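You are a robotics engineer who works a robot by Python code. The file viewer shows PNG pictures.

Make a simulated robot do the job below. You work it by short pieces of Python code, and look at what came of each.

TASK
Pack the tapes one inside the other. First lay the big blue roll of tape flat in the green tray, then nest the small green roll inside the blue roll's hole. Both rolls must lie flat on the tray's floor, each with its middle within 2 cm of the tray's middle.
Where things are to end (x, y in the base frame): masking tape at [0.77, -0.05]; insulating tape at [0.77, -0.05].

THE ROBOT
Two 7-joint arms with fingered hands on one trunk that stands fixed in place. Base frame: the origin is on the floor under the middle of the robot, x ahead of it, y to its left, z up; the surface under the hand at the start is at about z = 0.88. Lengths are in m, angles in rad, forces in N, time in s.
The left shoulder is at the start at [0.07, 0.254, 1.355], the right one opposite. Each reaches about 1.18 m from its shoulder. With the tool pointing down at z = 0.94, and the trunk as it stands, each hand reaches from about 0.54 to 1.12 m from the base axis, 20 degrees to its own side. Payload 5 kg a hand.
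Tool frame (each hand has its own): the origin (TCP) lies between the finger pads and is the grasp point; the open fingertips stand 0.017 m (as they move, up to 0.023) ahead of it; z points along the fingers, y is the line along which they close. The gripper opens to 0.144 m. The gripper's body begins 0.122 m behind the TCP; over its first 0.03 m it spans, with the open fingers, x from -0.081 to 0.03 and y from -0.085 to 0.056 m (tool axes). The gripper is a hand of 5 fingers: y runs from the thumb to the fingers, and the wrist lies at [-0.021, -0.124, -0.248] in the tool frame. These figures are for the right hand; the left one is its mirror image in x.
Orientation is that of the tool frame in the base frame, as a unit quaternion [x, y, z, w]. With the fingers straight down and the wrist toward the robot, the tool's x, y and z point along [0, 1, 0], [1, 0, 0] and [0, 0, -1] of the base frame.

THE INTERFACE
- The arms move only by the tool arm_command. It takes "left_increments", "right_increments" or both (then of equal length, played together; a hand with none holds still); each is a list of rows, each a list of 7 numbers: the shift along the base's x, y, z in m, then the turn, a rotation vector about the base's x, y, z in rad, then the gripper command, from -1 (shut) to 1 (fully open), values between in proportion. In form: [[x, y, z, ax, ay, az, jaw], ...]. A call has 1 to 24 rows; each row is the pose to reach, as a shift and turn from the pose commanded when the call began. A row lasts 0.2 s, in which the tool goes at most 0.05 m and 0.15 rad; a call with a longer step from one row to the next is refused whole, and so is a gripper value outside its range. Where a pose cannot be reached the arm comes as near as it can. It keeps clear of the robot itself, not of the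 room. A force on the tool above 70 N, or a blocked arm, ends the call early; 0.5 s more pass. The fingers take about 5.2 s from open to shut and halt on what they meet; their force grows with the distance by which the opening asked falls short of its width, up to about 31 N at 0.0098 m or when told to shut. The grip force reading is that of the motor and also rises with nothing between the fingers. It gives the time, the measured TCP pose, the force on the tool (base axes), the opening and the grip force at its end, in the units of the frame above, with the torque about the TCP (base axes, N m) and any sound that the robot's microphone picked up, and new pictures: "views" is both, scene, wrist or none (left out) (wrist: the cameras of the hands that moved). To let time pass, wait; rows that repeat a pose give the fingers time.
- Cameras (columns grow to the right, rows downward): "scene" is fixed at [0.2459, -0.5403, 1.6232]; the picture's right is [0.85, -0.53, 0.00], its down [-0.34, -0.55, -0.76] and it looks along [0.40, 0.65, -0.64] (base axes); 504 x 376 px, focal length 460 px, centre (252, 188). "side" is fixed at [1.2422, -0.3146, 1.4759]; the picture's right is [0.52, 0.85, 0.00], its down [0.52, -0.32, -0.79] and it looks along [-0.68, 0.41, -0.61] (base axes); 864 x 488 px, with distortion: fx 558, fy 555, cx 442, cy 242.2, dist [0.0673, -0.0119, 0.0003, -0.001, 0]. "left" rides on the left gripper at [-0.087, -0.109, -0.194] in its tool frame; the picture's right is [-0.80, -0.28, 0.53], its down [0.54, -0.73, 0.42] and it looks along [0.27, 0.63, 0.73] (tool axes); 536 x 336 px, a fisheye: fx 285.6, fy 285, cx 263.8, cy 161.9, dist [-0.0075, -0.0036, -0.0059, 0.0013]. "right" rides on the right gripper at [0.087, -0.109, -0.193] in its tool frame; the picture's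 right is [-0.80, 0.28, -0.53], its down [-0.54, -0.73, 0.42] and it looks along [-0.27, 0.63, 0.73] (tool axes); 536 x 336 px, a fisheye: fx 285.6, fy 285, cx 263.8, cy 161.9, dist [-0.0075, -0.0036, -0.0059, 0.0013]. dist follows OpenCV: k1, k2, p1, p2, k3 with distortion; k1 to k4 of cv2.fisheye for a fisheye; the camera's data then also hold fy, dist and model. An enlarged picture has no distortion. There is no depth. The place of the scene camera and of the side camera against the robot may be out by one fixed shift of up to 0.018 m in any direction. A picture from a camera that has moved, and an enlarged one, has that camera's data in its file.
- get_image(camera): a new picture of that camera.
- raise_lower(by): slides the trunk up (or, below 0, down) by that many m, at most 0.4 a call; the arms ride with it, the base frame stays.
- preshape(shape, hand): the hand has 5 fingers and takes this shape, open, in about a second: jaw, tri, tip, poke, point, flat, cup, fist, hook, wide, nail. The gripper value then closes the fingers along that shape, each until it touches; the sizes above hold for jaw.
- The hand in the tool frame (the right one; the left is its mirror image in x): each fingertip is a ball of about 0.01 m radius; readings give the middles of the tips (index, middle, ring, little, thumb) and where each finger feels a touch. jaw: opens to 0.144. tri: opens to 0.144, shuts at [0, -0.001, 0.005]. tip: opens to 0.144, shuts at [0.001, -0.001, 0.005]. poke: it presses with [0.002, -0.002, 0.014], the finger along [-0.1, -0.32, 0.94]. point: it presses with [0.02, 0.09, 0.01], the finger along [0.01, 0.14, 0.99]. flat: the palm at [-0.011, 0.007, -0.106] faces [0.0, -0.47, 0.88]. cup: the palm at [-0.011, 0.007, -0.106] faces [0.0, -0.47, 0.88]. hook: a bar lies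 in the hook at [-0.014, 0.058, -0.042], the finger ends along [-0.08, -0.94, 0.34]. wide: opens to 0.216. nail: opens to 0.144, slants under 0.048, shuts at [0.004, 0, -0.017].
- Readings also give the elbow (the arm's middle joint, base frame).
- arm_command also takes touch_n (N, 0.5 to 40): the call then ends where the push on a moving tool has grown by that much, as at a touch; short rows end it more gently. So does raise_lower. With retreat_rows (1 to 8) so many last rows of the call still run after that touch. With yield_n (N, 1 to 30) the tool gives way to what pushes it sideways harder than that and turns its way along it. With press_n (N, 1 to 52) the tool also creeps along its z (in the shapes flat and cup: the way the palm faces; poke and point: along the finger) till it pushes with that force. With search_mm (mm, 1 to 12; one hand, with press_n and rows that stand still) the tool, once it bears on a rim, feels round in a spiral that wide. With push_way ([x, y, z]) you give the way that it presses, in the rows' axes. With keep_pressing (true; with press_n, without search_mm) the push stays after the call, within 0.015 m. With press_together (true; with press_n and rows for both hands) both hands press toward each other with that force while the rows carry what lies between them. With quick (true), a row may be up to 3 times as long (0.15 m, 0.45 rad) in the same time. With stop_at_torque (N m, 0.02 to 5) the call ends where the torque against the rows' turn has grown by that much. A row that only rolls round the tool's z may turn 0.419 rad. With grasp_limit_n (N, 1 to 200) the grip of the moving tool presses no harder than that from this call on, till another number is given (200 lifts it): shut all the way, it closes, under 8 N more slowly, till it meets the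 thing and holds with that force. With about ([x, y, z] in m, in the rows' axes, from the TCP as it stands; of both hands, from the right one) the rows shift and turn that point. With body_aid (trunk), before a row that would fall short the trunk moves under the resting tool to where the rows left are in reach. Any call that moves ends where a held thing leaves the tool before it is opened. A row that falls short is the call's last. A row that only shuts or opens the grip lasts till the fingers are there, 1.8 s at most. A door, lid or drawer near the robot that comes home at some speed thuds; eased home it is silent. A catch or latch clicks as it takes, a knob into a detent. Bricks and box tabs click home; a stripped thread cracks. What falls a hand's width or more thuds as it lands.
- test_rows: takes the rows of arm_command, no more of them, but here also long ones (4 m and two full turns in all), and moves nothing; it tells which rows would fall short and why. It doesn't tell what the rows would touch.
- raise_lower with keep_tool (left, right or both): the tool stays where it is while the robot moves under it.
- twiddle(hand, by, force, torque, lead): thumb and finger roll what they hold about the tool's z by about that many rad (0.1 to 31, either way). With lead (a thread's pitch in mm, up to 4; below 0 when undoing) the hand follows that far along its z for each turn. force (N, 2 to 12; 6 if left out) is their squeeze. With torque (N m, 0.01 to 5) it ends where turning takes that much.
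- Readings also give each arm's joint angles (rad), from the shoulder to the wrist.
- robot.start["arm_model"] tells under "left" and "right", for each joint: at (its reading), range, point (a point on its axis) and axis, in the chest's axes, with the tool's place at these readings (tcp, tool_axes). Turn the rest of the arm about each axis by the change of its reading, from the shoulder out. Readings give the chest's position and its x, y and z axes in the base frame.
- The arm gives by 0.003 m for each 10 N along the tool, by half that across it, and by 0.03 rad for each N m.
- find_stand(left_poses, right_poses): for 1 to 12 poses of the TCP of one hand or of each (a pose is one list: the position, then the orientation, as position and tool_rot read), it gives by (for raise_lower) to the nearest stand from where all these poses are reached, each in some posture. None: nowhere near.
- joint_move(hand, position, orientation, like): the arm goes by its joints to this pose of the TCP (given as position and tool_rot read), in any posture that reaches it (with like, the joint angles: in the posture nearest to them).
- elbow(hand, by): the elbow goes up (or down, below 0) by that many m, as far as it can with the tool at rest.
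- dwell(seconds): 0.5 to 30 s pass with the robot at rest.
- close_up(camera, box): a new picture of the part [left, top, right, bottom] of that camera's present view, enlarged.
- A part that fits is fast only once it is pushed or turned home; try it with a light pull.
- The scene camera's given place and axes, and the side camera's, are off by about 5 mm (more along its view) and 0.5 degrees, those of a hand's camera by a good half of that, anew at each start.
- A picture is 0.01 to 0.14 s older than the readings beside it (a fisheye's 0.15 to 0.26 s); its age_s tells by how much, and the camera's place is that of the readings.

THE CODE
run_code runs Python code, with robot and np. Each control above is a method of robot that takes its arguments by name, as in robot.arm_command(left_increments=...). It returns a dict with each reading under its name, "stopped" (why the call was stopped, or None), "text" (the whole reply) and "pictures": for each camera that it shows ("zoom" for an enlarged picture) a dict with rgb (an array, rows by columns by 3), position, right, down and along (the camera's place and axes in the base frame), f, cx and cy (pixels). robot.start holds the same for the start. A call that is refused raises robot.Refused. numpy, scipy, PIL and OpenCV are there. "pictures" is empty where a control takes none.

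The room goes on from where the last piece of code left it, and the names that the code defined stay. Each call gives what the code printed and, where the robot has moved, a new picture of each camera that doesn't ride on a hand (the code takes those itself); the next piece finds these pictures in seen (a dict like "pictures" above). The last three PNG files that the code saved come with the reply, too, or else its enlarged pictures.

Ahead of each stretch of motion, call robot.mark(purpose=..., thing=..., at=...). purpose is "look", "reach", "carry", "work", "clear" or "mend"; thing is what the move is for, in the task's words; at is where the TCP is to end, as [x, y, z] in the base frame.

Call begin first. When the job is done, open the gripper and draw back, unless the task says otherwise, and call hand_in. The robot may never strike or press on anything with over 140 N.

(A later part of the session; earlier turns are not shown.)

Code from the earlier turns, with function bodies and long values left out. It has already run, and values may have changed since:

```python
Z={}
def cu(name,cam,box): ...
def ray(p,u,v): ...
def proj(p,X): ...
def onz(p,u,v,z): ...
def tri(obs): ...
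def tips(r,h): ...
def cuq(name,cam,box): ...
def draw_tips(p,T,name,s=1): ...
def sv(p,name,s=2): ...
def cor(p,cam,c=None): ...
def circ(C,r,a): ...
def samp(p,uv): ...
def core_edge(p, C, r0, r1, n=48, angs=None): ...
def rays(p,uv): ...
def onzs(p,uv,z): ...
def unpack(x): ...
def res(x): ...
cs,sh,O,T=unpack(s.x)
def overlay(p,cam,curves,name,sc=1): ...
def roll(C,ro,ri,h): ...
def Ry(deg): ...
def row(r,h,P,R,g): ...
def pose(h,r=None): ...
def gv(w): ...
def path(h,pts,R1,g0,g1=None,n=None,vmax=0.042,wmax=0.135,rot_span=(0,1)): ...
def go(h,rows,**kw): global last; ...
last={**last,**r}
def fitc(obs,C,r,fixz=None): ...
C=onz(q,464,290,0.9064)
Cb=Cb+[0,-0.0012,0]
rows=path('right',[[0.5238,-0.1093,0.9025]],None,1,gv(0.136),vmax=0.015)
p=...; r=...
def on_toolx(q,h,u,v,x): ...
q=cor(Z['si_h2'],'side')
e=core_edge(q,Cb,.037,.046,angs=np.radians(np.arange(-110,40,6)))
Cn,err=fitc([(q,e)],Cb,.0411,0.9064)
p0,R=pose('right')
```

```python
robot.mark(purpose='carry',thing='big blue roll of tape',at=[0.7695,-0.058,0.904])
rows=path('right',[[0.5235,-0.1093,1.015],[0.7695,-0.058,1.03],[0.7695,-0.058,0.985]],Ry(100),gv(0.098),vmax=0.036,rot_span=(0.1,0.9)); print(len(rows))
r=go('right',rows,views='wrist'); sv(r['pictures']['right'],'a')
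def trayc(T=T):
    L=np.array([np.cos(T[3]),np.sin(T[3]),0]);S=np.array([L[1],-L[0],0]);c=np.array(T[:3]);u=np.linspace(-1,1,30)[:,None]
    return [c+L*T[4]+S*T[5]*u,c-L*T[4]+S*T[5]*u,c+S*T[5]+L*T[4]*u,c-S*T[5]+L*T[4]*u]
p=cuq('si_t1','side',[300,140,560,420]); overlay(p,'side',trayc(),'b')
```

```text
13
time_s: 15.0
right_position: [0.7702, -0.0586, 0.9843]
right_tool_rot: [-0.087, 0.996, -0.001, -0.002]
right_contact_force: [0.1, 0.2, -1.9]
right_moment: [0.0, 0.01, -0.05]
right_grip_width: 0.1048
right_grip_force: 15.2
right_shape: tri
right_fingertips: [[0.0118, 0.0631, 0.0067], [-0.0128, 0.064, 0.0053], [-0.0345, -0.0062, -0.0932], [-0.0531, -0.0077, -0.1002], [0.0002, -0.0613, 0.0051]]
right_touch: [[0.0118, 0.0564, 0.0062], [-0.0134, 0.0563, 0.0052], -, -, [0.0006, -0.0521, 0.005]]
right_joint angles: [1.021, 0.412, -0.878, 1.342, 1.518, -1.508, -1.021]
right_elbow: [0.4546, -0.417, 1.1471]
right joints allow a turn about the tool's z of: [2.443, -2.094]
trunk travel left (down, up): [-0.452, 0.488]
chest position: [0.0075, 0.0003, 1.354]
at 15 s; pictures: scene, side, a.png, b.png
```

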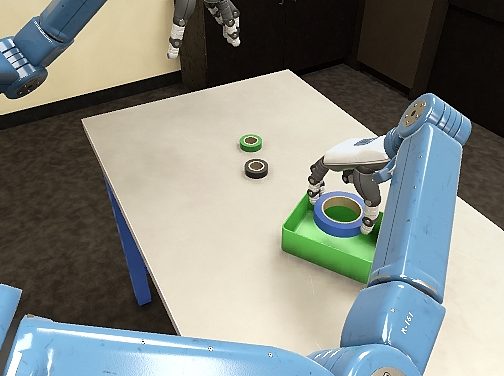

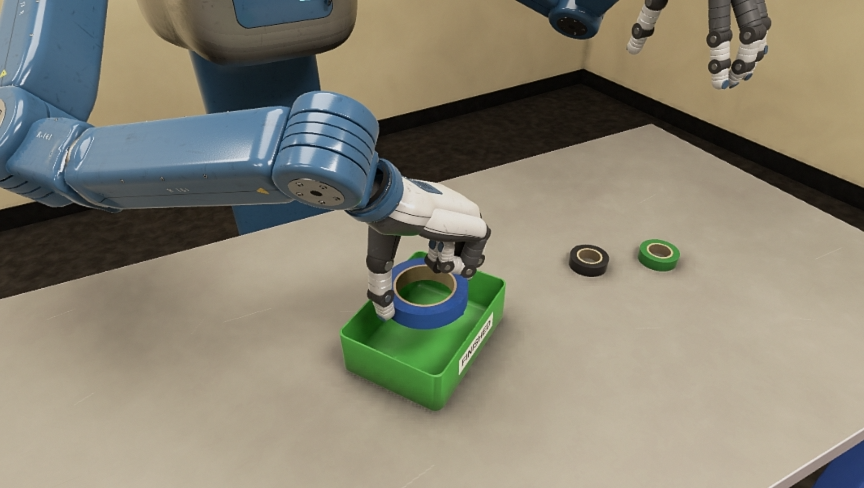

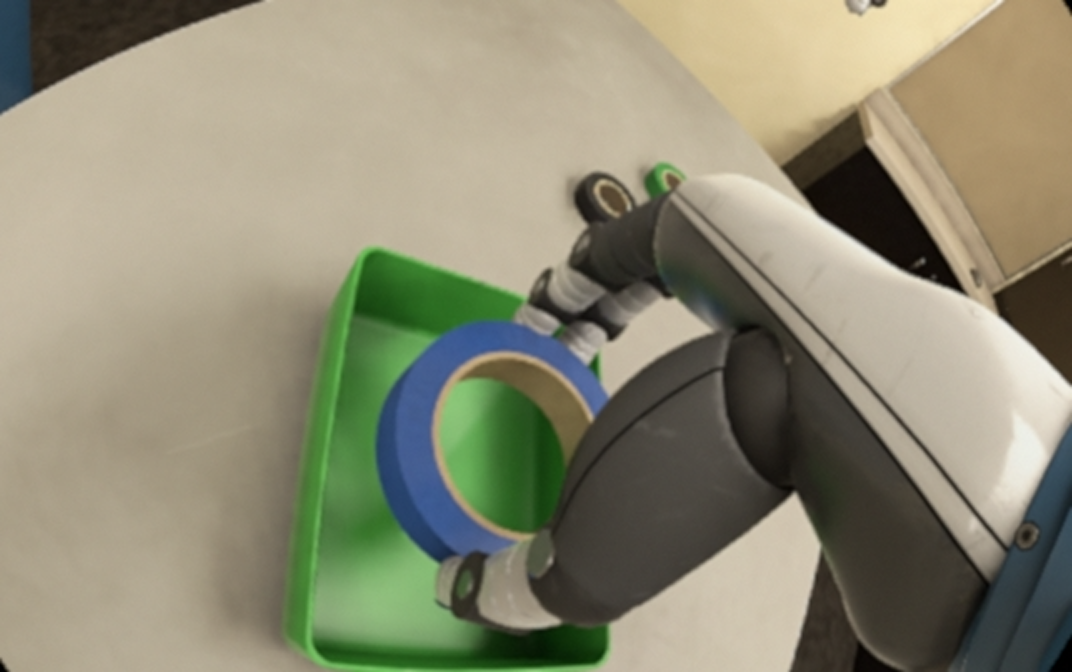

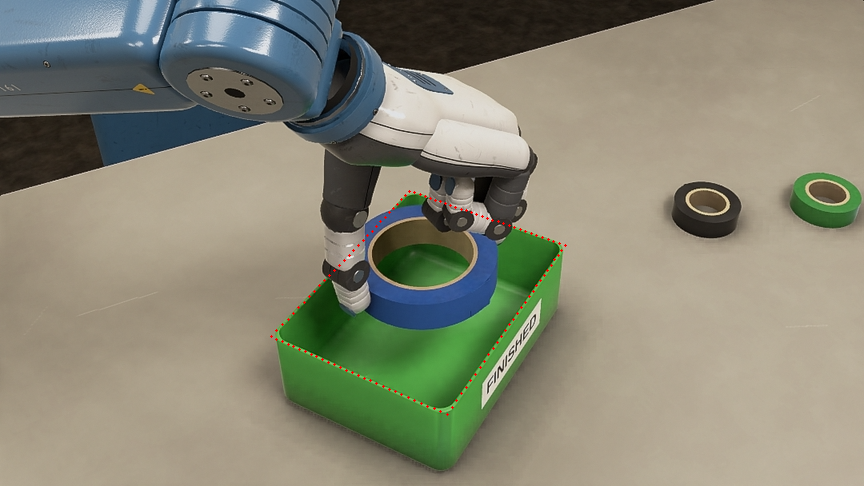

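```python
overlay(r['pictures']['right'],'right',trayc(),'a',2)
p=cuq('sc_t1','scene',[275,130,415,290]); draw_tips(cor(p,'scene'),tips(last,'right'),'b',2)
```

```text
at 15 s; pictures: a.png, b.png
```

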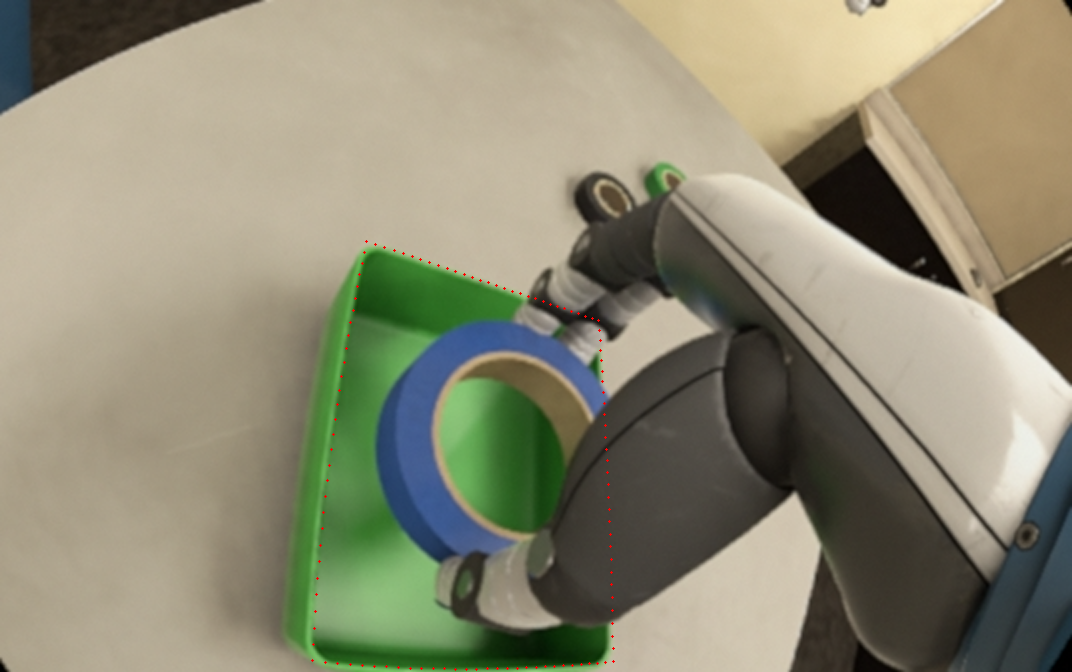

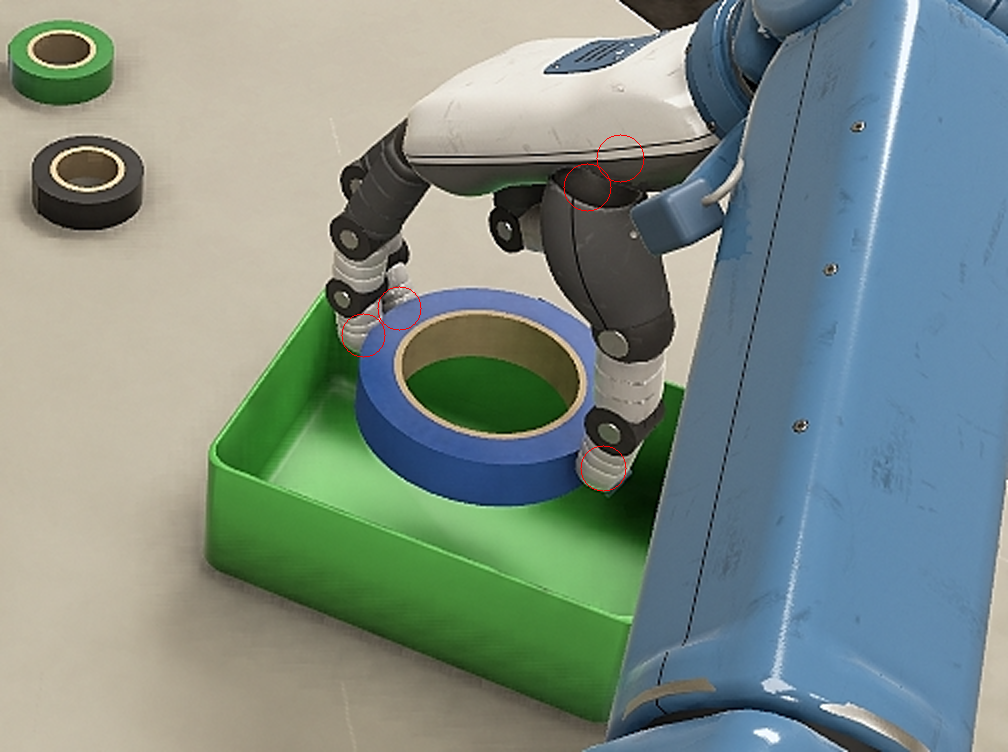

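```python
rows=path('right',[[0.7695,-0.0595,0.96],[0.7695,-0.0595,0.900]],None,gv(0.098),vmax=0.006); print(len(rows))
r=go('right',rows,touch_n=3,views='wrist'); overlay(r['pictures']['right'],'right',trayc(),'a',2)
p=cuq('si_t2','side',[320,200,530,420]); overlay(p,'side',trayc(),'b')
```

```text
19
time_s: 19.5
right_position: [0.767, -0.0603, 0.906]
right_tool_rot: [-0.087, 0.996, -0.001, -0.003]
right_contact_force: [0.5, -1.0, -0.6]
right_moment: [-0.02, 0.05, -0.01]
right_grip_width: 0.1047
right_grip_force: 14.6
right_shape: tri
right_fingertips: [[0.0118, 0.0631, 0.0067], [-0.0128, 0.064, 0.0053], [-0.0345, -0.0062, -0.0932], [-0.0531, -0.0077, -0.1002], [0.0002, -0.0613, 0.0051]]
right_touch: [[0.0115, 0.0547, 0.0061], [-0.0121, 0.0553, 0.0055], -, -, [-0.0006, -0.0519, 0.0051]]
right_joint angles: [0.942, 0.394, -0.894, 1.278, 1.475, -1.438, -1.114]
right_elbow: [0.4435, -0.4102, 1.1123]
right joints allow a turn about the tool's z of: [2.618, -1.92]
trunk travel left (down, up): [-0.452, 0.488]
chest position: [0.0074, 0.0003, 1.354]
stopped in row 18 (right hand): the force on the tool changed by as much as was asked; the commanded pose now lies on the row's line, as far along as the tool got
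at 19 s; pictures: scene, side, a.png, b.png
```

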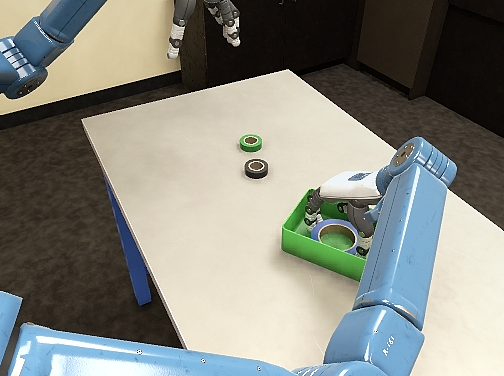

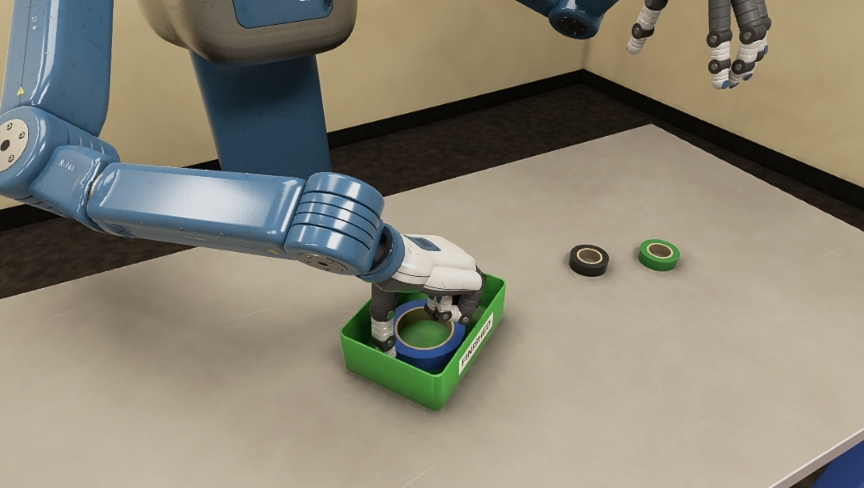

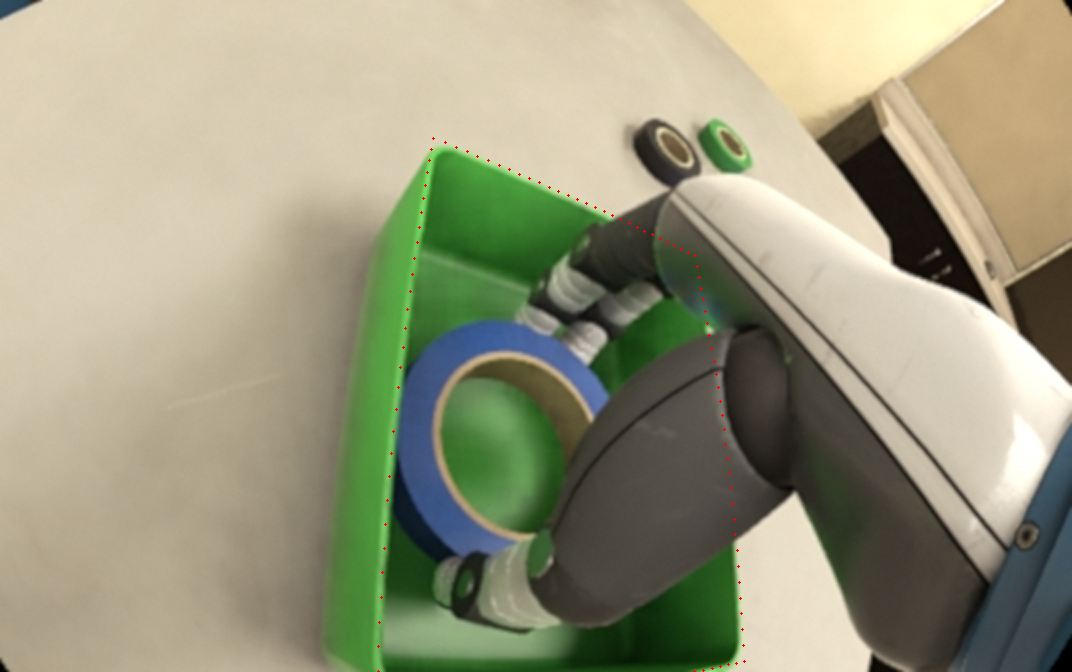

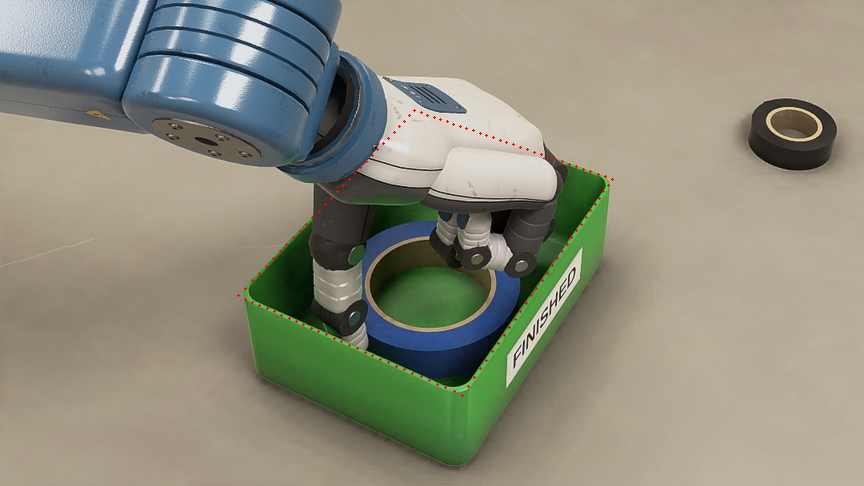

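```python
robot.mark(purpose='clear',thing='big blue roll of tape',at=[0.76,-0.35,1.08])
r=go('right',[[0.001,0.0005,-0.001,0,0,0,gv(0.110)],[0.001,0.0005,-0.001,0,0,0,gv(0.120)]])
if r['right_grip_width']>0.115 and 'right_touch' not in r['text']:
    p0,_=pose('right')
    rows=path('right',[[p0[0],p0[1],0.96],[p0[0],p0[1],1.06],[0.76,-0.35,1.08]],Ry(60),gv(0.120),rot_span=(0.25,1)); print(len(rows)); print(np.array(rows)[:7,:3])
    r=go('right',rows)
    p=cuq('si_t3','side',[325,235,525,425]); overlay(p,'side',trayc(),'b')
    p=cuq('sc_t3','scene',[270,175,410,295]); overlay(p,'scene',trayc(),'a',2)
```

```text
time_s: 21.1
right_position: [0.7687, -0.0593, 0.9042]
right_tool_rot: [-0.087, 0.996, -0.001, -0.003]
right_contact_force: [-0.1, -0.9, -0.6]
right_moment: [0.03, -0.01, 0.01]
right_grip_width: 0.122
right_grip_force: 0.0
right_shape: tri
right_fingertips: [[0.012, 0.07, 0.0058], [-0.0132, 0.0697, 0.0048], [-0.0348, -0.0095, -0.082], [-0.0527, -0.0107, -0.0901], [0.0, -0.0715, 0.0049]]
right_joint angles: [0.942, 0.393, -0.895, 1.272, 1.475, -1.438, -1.117]
right_elbow: [0.4404, -0.4101, 1.1097]
right joints allow a turn about the tool's z of: [2.618, -1.92]
trunk travel left (down, up): [-0.452, 0.488]
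chest position: [0.0073, 0.0004, 1.354]
13
[[ 0.      0.      0.0071]
 [ 0.     -0.      0.0286]
 [-0.      0.      0.0643]
 [ 0.      0.      0.1052]
 [-0.0008 -0.0266  0.1333]
 [-0.002  -0.0652  0.1464]
 [-0.0031 -0.1051  0.1551]]
time_s: 24.9
right_position: [0.7613, -0.349, 1.08]
right_tool_rot: [0.258, 0.966, 0.001, 0.003]
right_contact_force: [0.4, -0.3, 0.5]
right_moment: [-0.02, 0.0, -0.04]
right_grip_width: 0.122
right_grip_force: 0.1
right_shape: tri
right_fingertips: [[0.012, 0.07, 0.0058], [-0.0132, 0.0697, 0.0048], [-0.0353, -0.0099, -0.0784], [-0.052, -0.0122, -0.0876], [0.0, -0.0715, 0.0049]]
right_joint angles: [0.897, 0.906, -0.618, 1.614, 1.518, -1.4, -0.581]
right_elbow: [0.3246, -0.6089, 1.1878]
right joints allow a turn about the tool's z of: [3.316, -2.443]
trunk travel left (down, up): [-0.452, 0.488]
chest position: [0.0076, 0.0001, 1.3522]
at 25 s; pictures: scene, side, b.png, a.png
```

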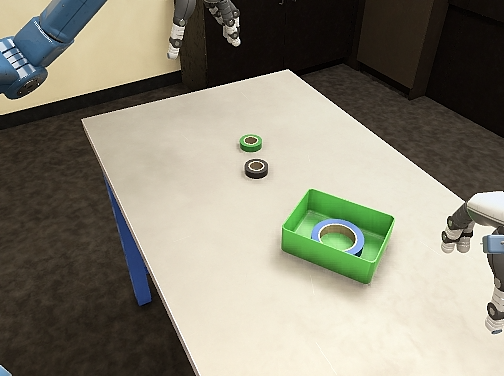

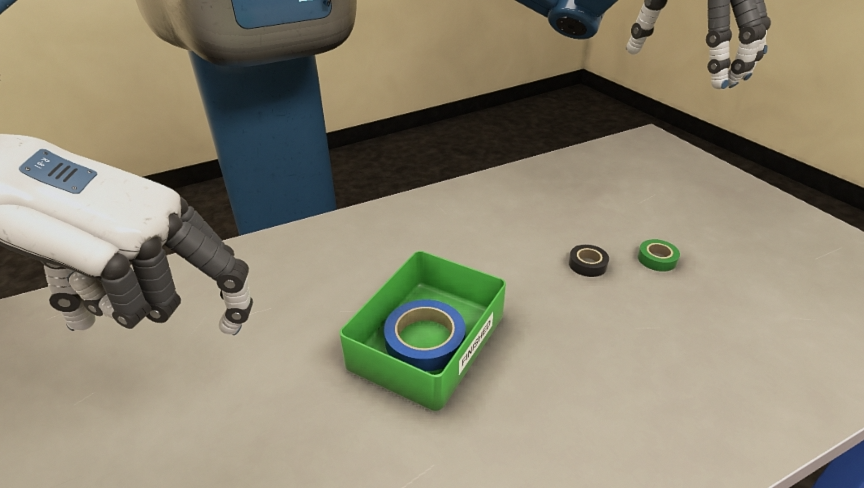

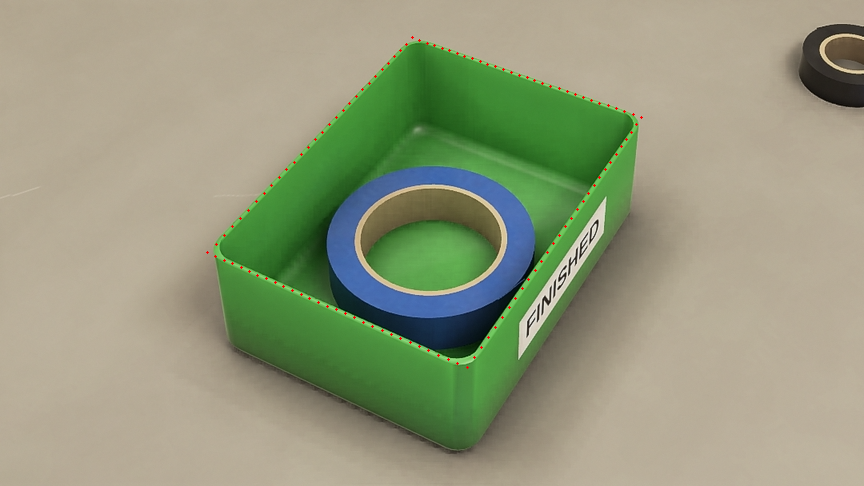

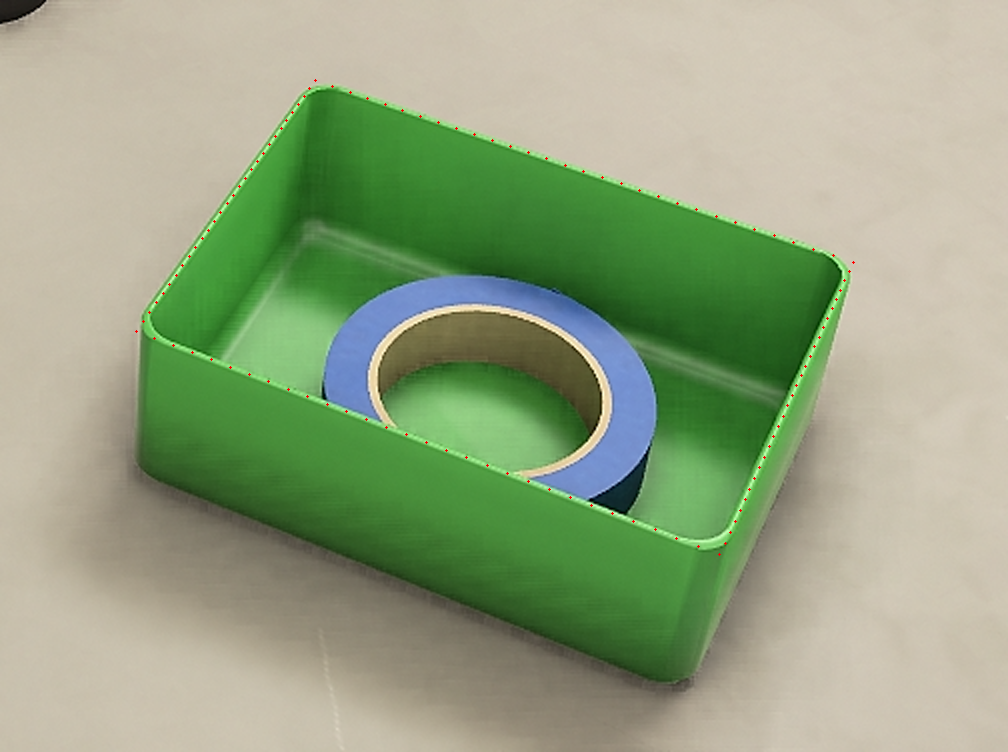

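```python
p=cuq('si_b5','side',[375,285,475,385]); q1=cor(p,'side'); C=onz(cor(Z['si_t3'],'side'),431,239,0.9094)
e1=core_edge(q1,C,.037,.046)
p=cuq('sc_b5','scene',[302,205,372,270]); q2=cor(p,'scene'); e2=core_edge(q2,C,.037,.046,angs=np.radians(np.arange(-90,140,6)))
BL,err=fitc([(q1,e1),(q2,e2)],C,.0411); print('blue',BL,err,fitc([(q1,e1)],C,.0411,0.9094))
p=cuq('si_g5','side',[618,215,700,297]); q=cor(p,'side'); G,err=fitc([(q,core_edge(q,O['green'],.016,.026))],O['green'],.0204,0.8998); print('green',G,err)
robot.mark(purpose='reach',thing='small green roll',at=[float(G[0]),float(G[1]),0.9])
r=robot.preshape(shape='tri',hand='left'); last={**last,**r}
rows=path('left',[[G[0],G[1],1.04],[G[0],G[1],0.945]],Ry(-30),gv(0.135),gv(0.098),vmax=0.036); print(len(rows))
r=go('left',rows,views='wrist'); overlay(r['pictures']['left'],'left',roll(G,.031,.0175,.019)[:1],'a',2)
```

```text
blue [ 0.7701 -0.0579  0.9102] 4.9247909579129556e-05 (array([ 0.7694, -0.0576,  0.9094]), np.float64(2.832989740062658e-05))
green [0.8108 0.3655 0.8998] 4.3348969165727176e-05
10
time_s: 29.0
left_position: [0.8098, 0.3653, 0.9443]
left_tool_rot: [0.866, 0.499, 0.001, 0.001]
left_contact_force: [-0.1, -0.7, 0.2]
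left_moment: [-0.01, -0.03, -0.01]
left_grip_width: 0.0998
left_grip_force: 0.0
left_shape: tri
left_fingertips: [[-0.0119, 0.0589, 0.0064], [0.0116, 0.0592, 0.0065], [0.0352, -0.0102, -0.0791], [0.0518, -0.0119, -0.0882], [-0.0005, -0.0598, 0.0045]]
left_joint angles: [0.602, 0.712, -0.379, 1.587, 0.984, -1.274, -0.209]
left_elbow: [0.3017, 0.5484, 1.0735]
left joints allow a turn about the tool's z of: [2.618, -1.745]
trunk travel left (down, up): [-0.452, 0.488]
chest position: [0.0078, -0.0003, 1.3523]
at 29 s; pictures: scene, side, a.png
```

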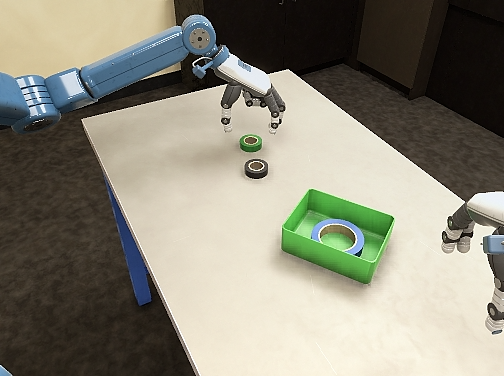

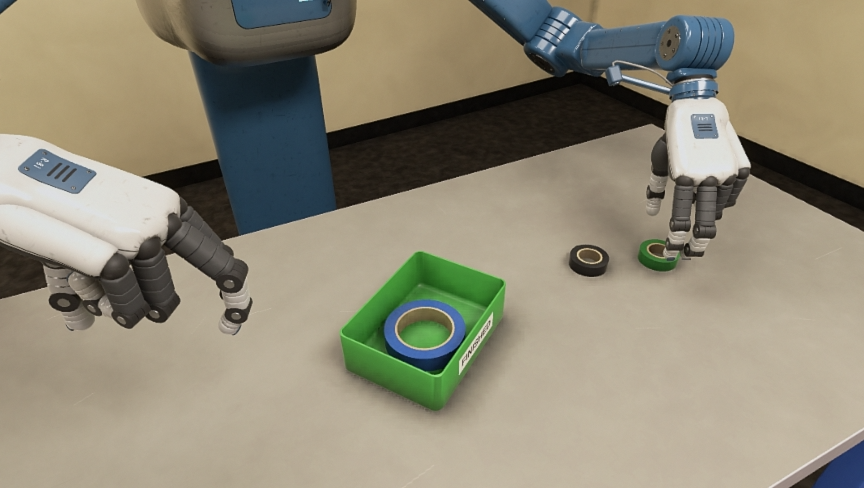

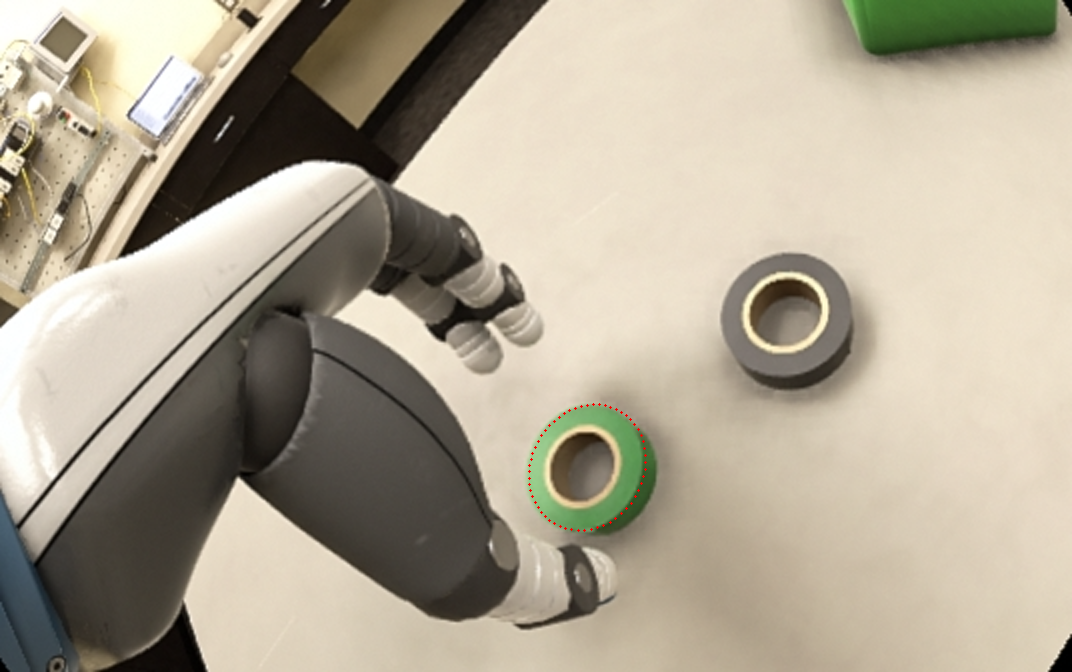

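```python
p=cuq('l_g6','left',[255,195,335,275]); q=cor(p,'left'); e=core_edge(q,G,.017,.026)
print(fitc([(q,e)],G,.0204),fitc([(q,e)],G,.0205))
qs=cor(Z['si_g5'],'side'); es=core_edge(qs,G,.016,.026)
print(fitc([(q,e),(qs,es)],G,.0204))
p=cuq('sc_g6','scene',[212,85,292,160]); draw_tips(cor(p,'scene'),tips(last,'left')[[0,1,4]],'a',2)
p=cuq('si_g6','side',[620,175,730,280]); draw_tips(cor(p,'side'),tips(last,'left')[[0,1,4]],'b',1)
```

```text
(array([0.8117, 0.3664, 0.9003]), np.float64(2.0205494835709437e-05)) (array([0.8124, 0.3665, 0.8992]), np.float64(2.0304226457360308e-05))
(array([0.8115, 0.3659, 0.9   ]), np.float64(0.0005448494013736635))
at 29 s; pictures: a.png, b.png
```

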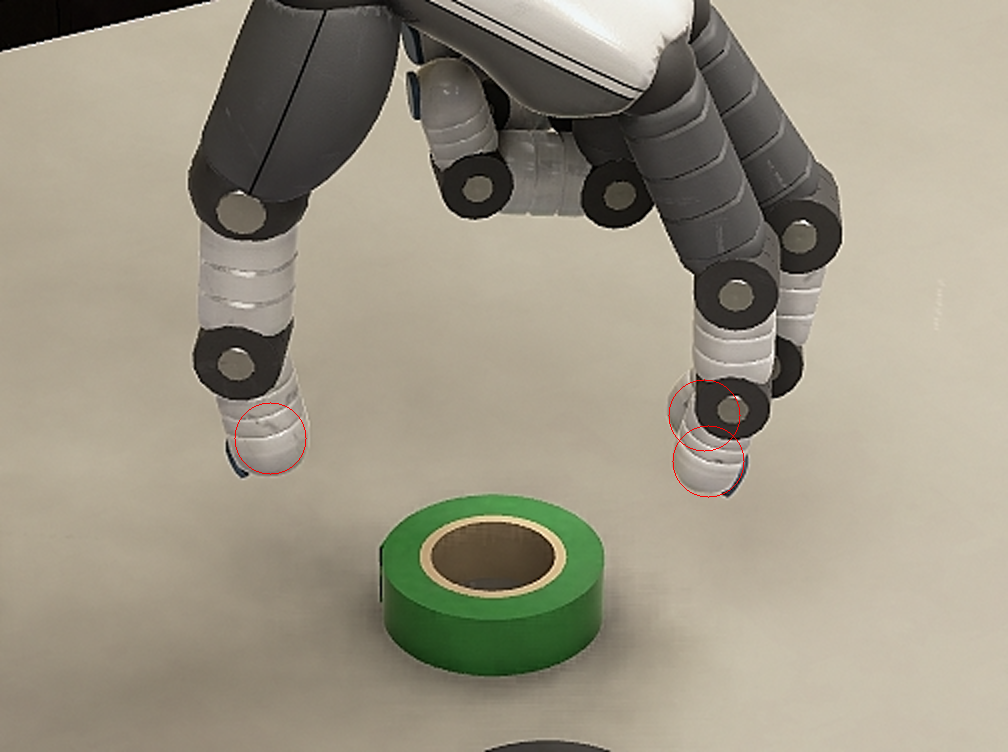

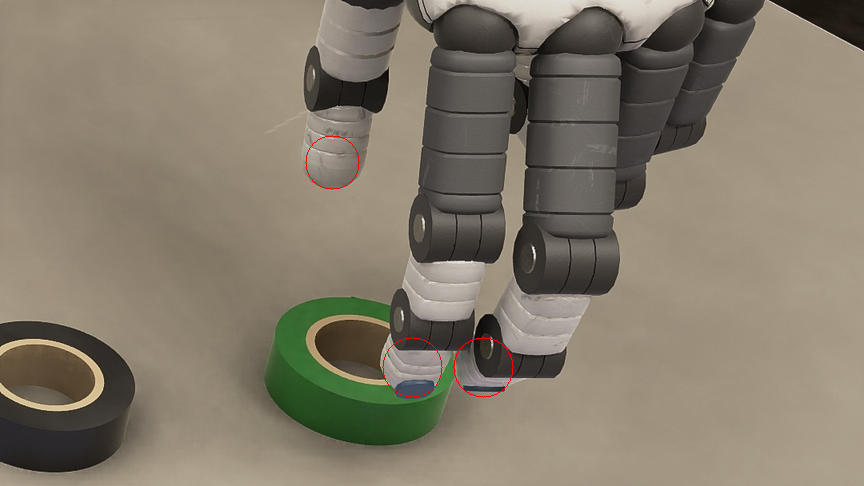

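```python
G=np.array([0.8115,0.3659,0.900])
rows=path('left',[[G[0],G[1],0.9008]],None,gv(0.098),gv(0.084),vmax=0.008)
r=go('left',rows,touch_n=3); print(tips(last,'left'))
p=cuq('sc_g7','scene',[212,100,292,175]); q=cor(p,'scene'); Gn,err=fitc([(q,core_edge(q,G,.017,.026))],G,.0204,0.900); print(Gn,err)
if r['stopped'] is None and np.linalg.norm(Gn-G)<0.003 and err<0.0005 and tips(last,'left')[[0,1,4],2].max()<0.8972:
    r=go('left',[[0,0,0,0,0,0,gv(0.048)]]*2,grasp_limit_n=9,views='wrist'); print(tips(last,'left'))
    sv(r['pictures']['left'],'b')
    p=cuq('sc_g7','scene',[212,100,292,175])
draw_tips(cor(p,'scene'),tips(last,'left')[[0,1,4]],'a',2)
```

```text
time_s: 31.2
left_position: [0.8113, 0.3658, 0.9014]
left_tool_rot: [0.866, 0.499, 0.0, 0.001]
left_contact_force: [-0.2, 0.0, 0.2]
left_moment: [-0.02, 0.01, 0.02]
left_grip_width: 0.0835
left_grip_force: 0.2
left_shape: tri
left_fingertips: [[-0.0128, 0.051, 0.0054], [0.0124, 0.0517, 0.0064], [0.0347, -0.01, -0.078], [0.0518, -0.0119, -0.0882], [-0.0006, -0.0531, 0.0042]]
left_joint angles: [0.565, 0.693, -0.389, 1.539, 0.97, -1.208, -0.248]
left_elbow: [0.2974, 0.5436, 1.0607]
left joints allow a turn about the tool's z of: [2.618, -3.84]
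trunk travel left (down, up): [-0.452, 0.488]
chest position: [0.008, -0.0002, 1.3523]
[[0.849  0.3291 0.8961]
 [0.8623 0.3506 0.8951]
 [0.82   0.401  0.9793]
 [0.8269 0.4167 0.9895]
 [0.7651 0.3919 0.8971]]
[0.8106 0.3651 0.9   ] 9.33810942796466e-05
time_s: 32.9
left_position: [0.8108, 0.3665, 0.9014]
left_tool_rot: [0.866, 0.499, 0.001, 0.001]
left_contact_force: [-0.1, 0.5, 0.3]
left_mean force: [0.11, 0.0, 0.09]
left_moment: [-0.04, 0.04, 0.03]
left_grip_width: 0.0538
left_grip_force: 8.8
left_shape: tri
left_fingertips: [[-0.0135, 0.0358, 0.0059], [0.0131, 0.0359, 0.0064], [0.0351, -0.0094, -0.0866], [0.0513, -0.0092, -0.0959], [0.0005, -0.0387, 0.0045]]
left_touch: [[-0.009, 0.0294, 0.0052], [0.009, 0.0293, 0.006], -, -, [-0.0002, -0.0302, 0.0039]]
left_joint angles: [0.565, 0.693, -0.389, 1.541, 0.969, -1.208, -0.246]
left_elbow: [0.2974, 0.5436, 1.0607]
left joints allow a turn about the tool's z of: [2.618, -3.84]
trunk travel left (down, up): [-0.452, 0.488]
chest position: [0.0079, -0.0003, 1.3523]
[[0.835  0.3369 0.8956]
 [0.8484 0.3598 0.8951]
 [0.82   0.4016 0.988 ]
 [0.8283 0.4156 0.9973]
 [0.7776 0.3863 0.8968]]
at 33 s; pictures: scene, side, b.png, a.png
```

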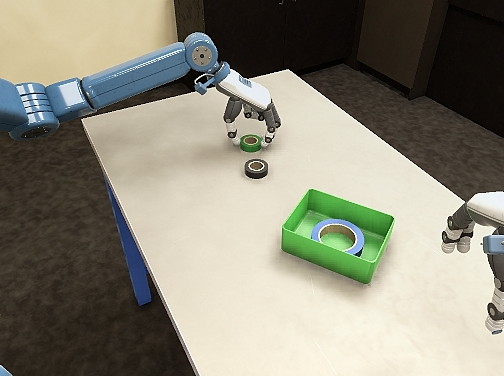

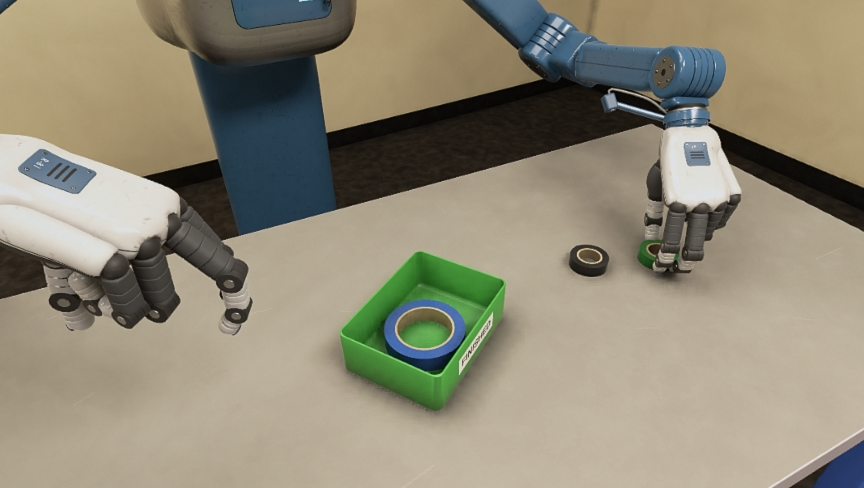

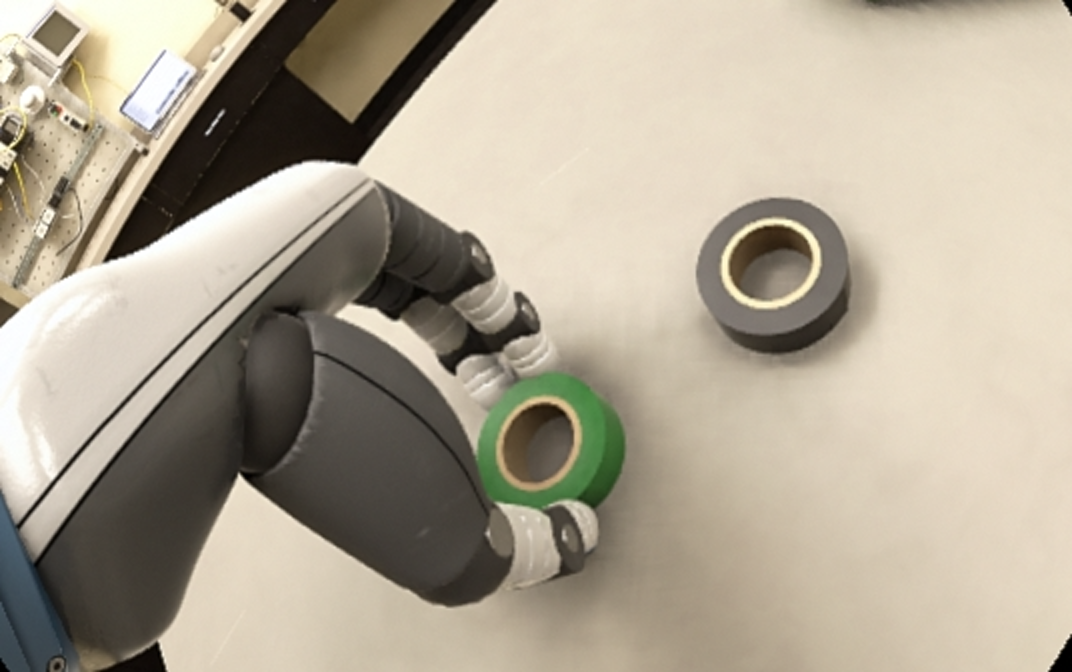

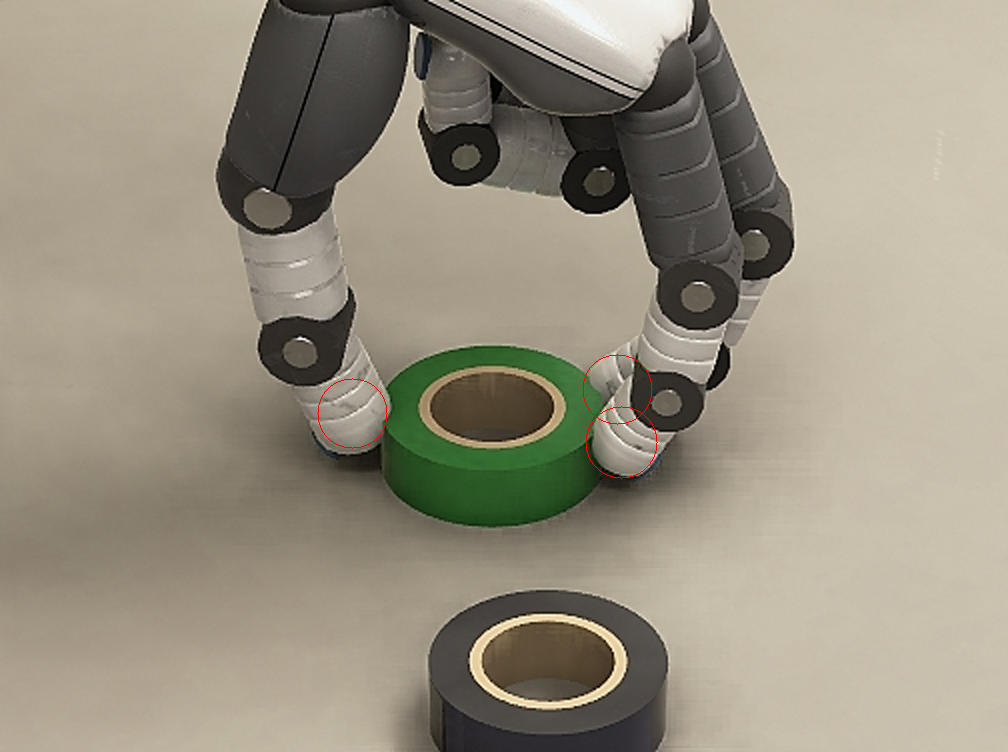

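```python
robot.mark(purpose='carry',thing='small green roll',at=[0.7698,-0.0578,0.927])
p0,_=pose('left')
rows=path('left',[[p0[0],p0[1],0.99],[0.785,0.10,1.03],[0.7698,-0.0578,1.025],[0.7698,-0.0578,0.953]],Ry(-45),gv(0.048),vmax=0.038,rot_span=(0.08,0.85))
print(np.array(rows)[:,:3]+p0)
print(robot.test_rows(left_increments=rows)['text'])
r=go('left',rows,views='wrist'); sv(r['pictures']['left'],'a')
p=cuq('si_n1','side',[350,230,500,385]); sv(p,'b',1)
p=cuq('sc_n1','scene',[290,180,390,270]); sv(p,'c',2)
```

```text
[[ 0.8108  0.3664  0.9061]
 [ 0.8106  0.3648  0.9203]
 [ 0.8099  0.3575  0.9428]
 [ 0.808   0.3376  0.9691]
 [ 0.805   0.3063  0.9895]
 [ 0.8016  0.2711  1.0022]
 [ 0.798   0.2345  1.0098]
 [ 0.7944  0.1974  1.0151]
 [ 0.7908  0.1603  1.0197]
 [ 0.7872  0.123   1.0236]
 [ 0.7836  0.0857  1.0263]
 [ 0.78    0.0483  1.0277]
 [ 0.7764  0.0109  1.0269]
 [ 0.773  -0.025   1.017 ]
 [ 0.7707 -0.0485  0.9942]
 [ 0.77   -0.0562  0.9719]
 [ 0.7698 -0.0577  0.9577]
 [ 0.7698 -0.0578  0.953 ]]
every row is in reach
left fingertips at the last pose, as now bent (base frame): [[0.787, -0.093, 0.947], [0.805, -0.074, 0.947], [0.789, -0.027, 1.04], [0.8, -0.016, 1.049], [0.743, -0.031, 0.949]]
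time_s: 37.8
left_position: [0.7713, -0.0578, 0.9539]
left_tool_rot: [0.924, 0.383, -0.001, -0.001]
left_contact_force: [-0.4, -0.4, -0.5]
left_moment: [0.02, 0.01, 0.0]
left_grip_width: 0.0536
left_grip_force: 9.5
left_shape: tri
left_fingertips: [[-0.0122, 0.0355, 0.0069], [0.0131, 0.0359, 0.0064], [0.035, -0.006, -0.0926], [0.0521, -0.0076, -0.0998], [-0.0013, -0.0398, 0.004]]
left_touch: [[-0.0091, 0.029, 0.006], [0.009, 0.0293, 0.0068], -, -, [-0.0001, -0.0315, 0.0045]]
left_joint angles: [0.78, 0.232, -0.766, 1.627, 0.684, -1.37, 0.072]
left_elbow: [0.4117, 0.3356, 1.0459]
left joints allow a turn about the tool's z of: [2.443, -1.571]
trunk travel left (down, up): [-0.452, 0.488]
chest position: [0.0079, -0.0036, 1.3523]
at 38 s; pictures: scene, side, a.png, b.png, c.png
```

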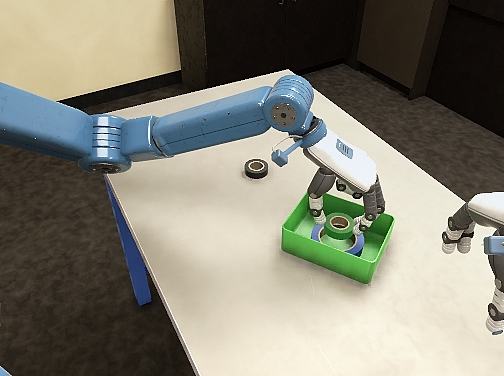

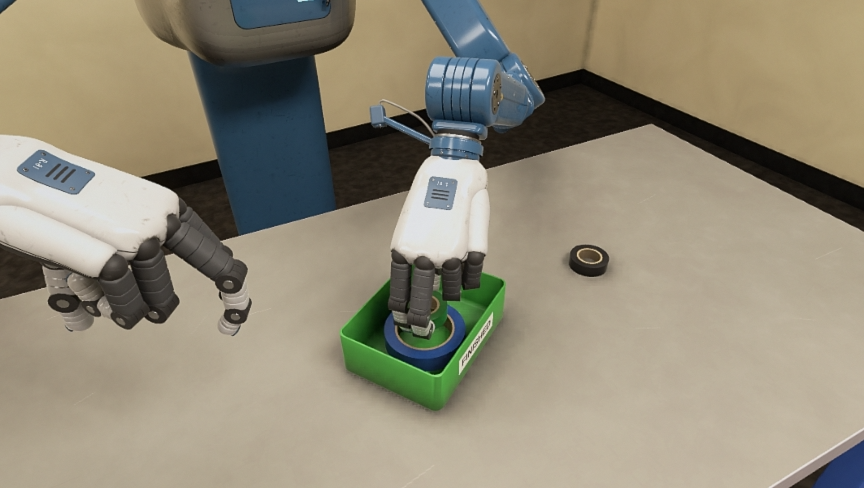

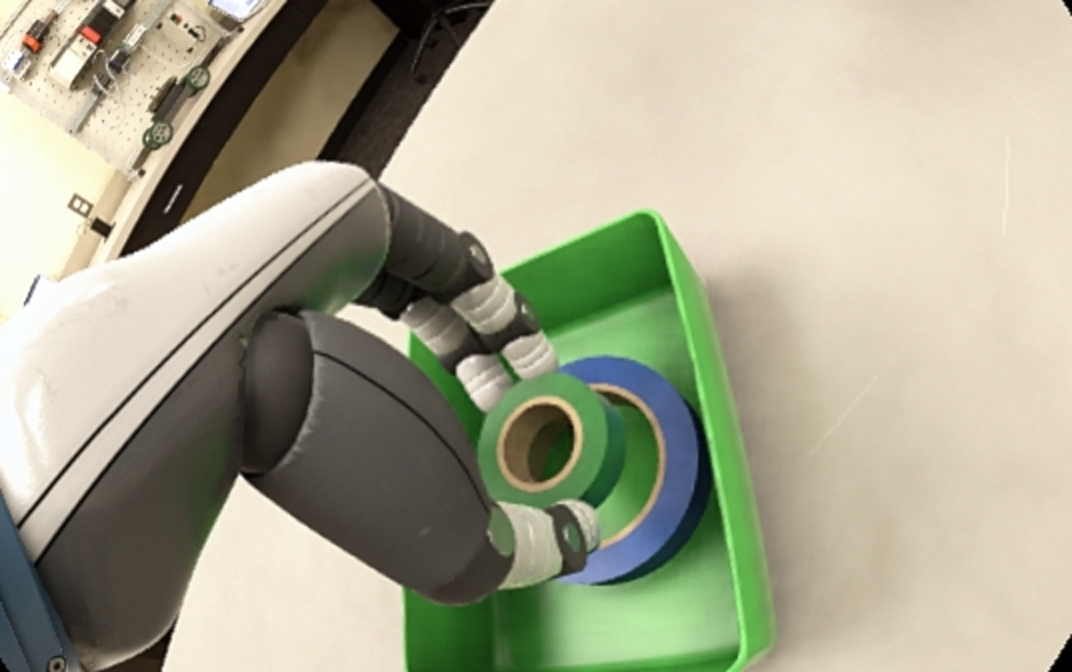

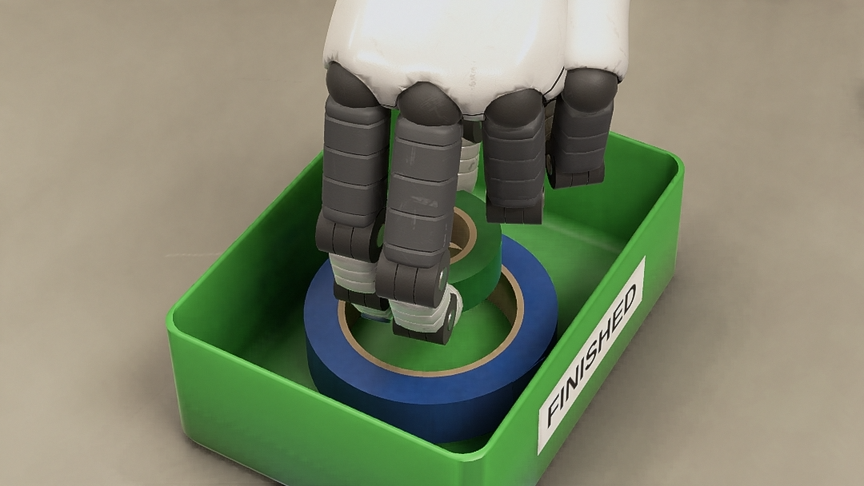

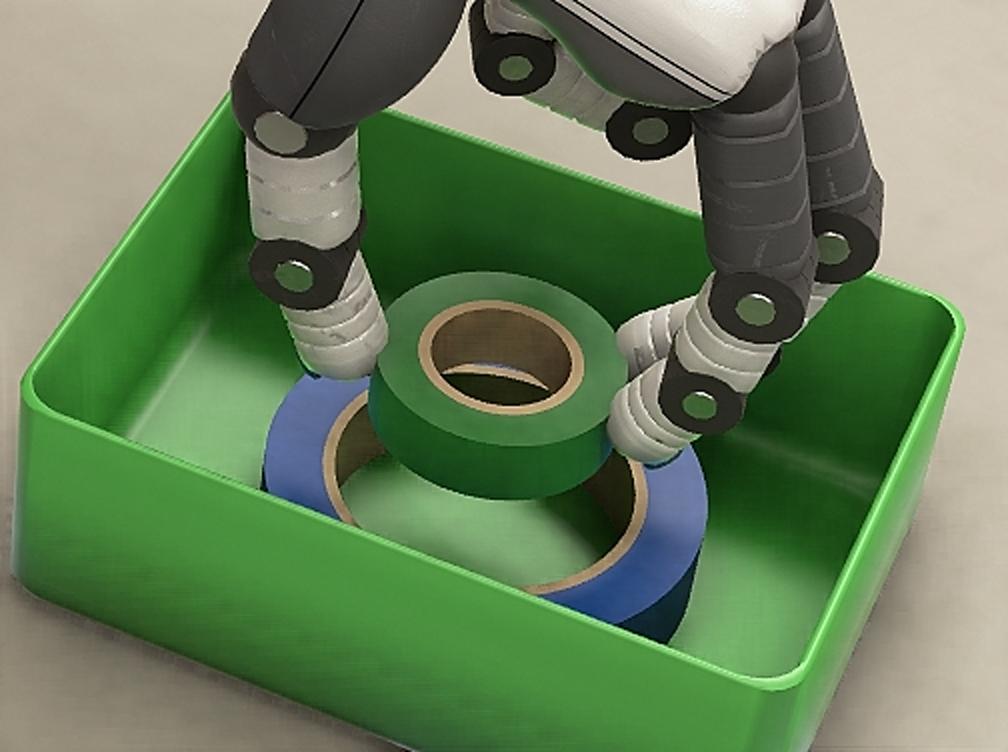

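```python
p0,_=pose('left'); Gh=p0-[0,0,0.0014]
p=cuq('l_n1','left',[232,172,362,298]); ql=cor(p,'left'); qs=cor(Z['sc_n1'],'scene')
el=core_edge(ql,Gh,.017,.026); es=core_edge(qs,Gh,.017,.026)
print('green L',fitc([(ql,el)],Gh,.0204),'both',fitc([(ql,el),(qs,es)],Gh,.0204),'scene',fitc([(qs,es)],Gh,.0204,Gh[2]))
eb=core_edge(ql,BL,.037,.046,angs=np.radians(np.arange(150,280,5)))
print('blue L',fitc([(ql,eb)],BL,.0411,0.9098),fitc([(ql,eb),(q2,e2)],BL,.0411))
qi=cor(Z['si_n1'],'side'); print('blue side',fitc([(qi,core_edge(qi,BL,.037,.046,angs=np.radians(np.arange(-110,70,5))))],BL,.0411,0.9098))
overlay(p,'left',roll(BL,.056,.038,.024)[:2]+roll(Gh,.031,.0175,.019)[:3],'a',2)
```

```text
green L (array([ 0.7699, -0.0567,  0.9521]), np.float64(1.746368206420948e-05)) both (array([ 0.7699, -0.0567,  0.9521]), np.float64(4.0010614277524725e-05)) scene (array([ 0.7695, -0.057 ,  0.9525]), np.float64(7.562930276900671e-05))
blue L (array([ 0.7711, -0.0564,  0.9102]), np.float64(2.8459467069353456e-05)) (array([ 0.7716, -0.0566,  0.9083]), np.float64(7.868337096208349e-05))
blue side (array([ 0.7697, -0.0577,  0.9102]), np.float64(4.314691995606704e-05))
at 38 s; pictures: a.png
```

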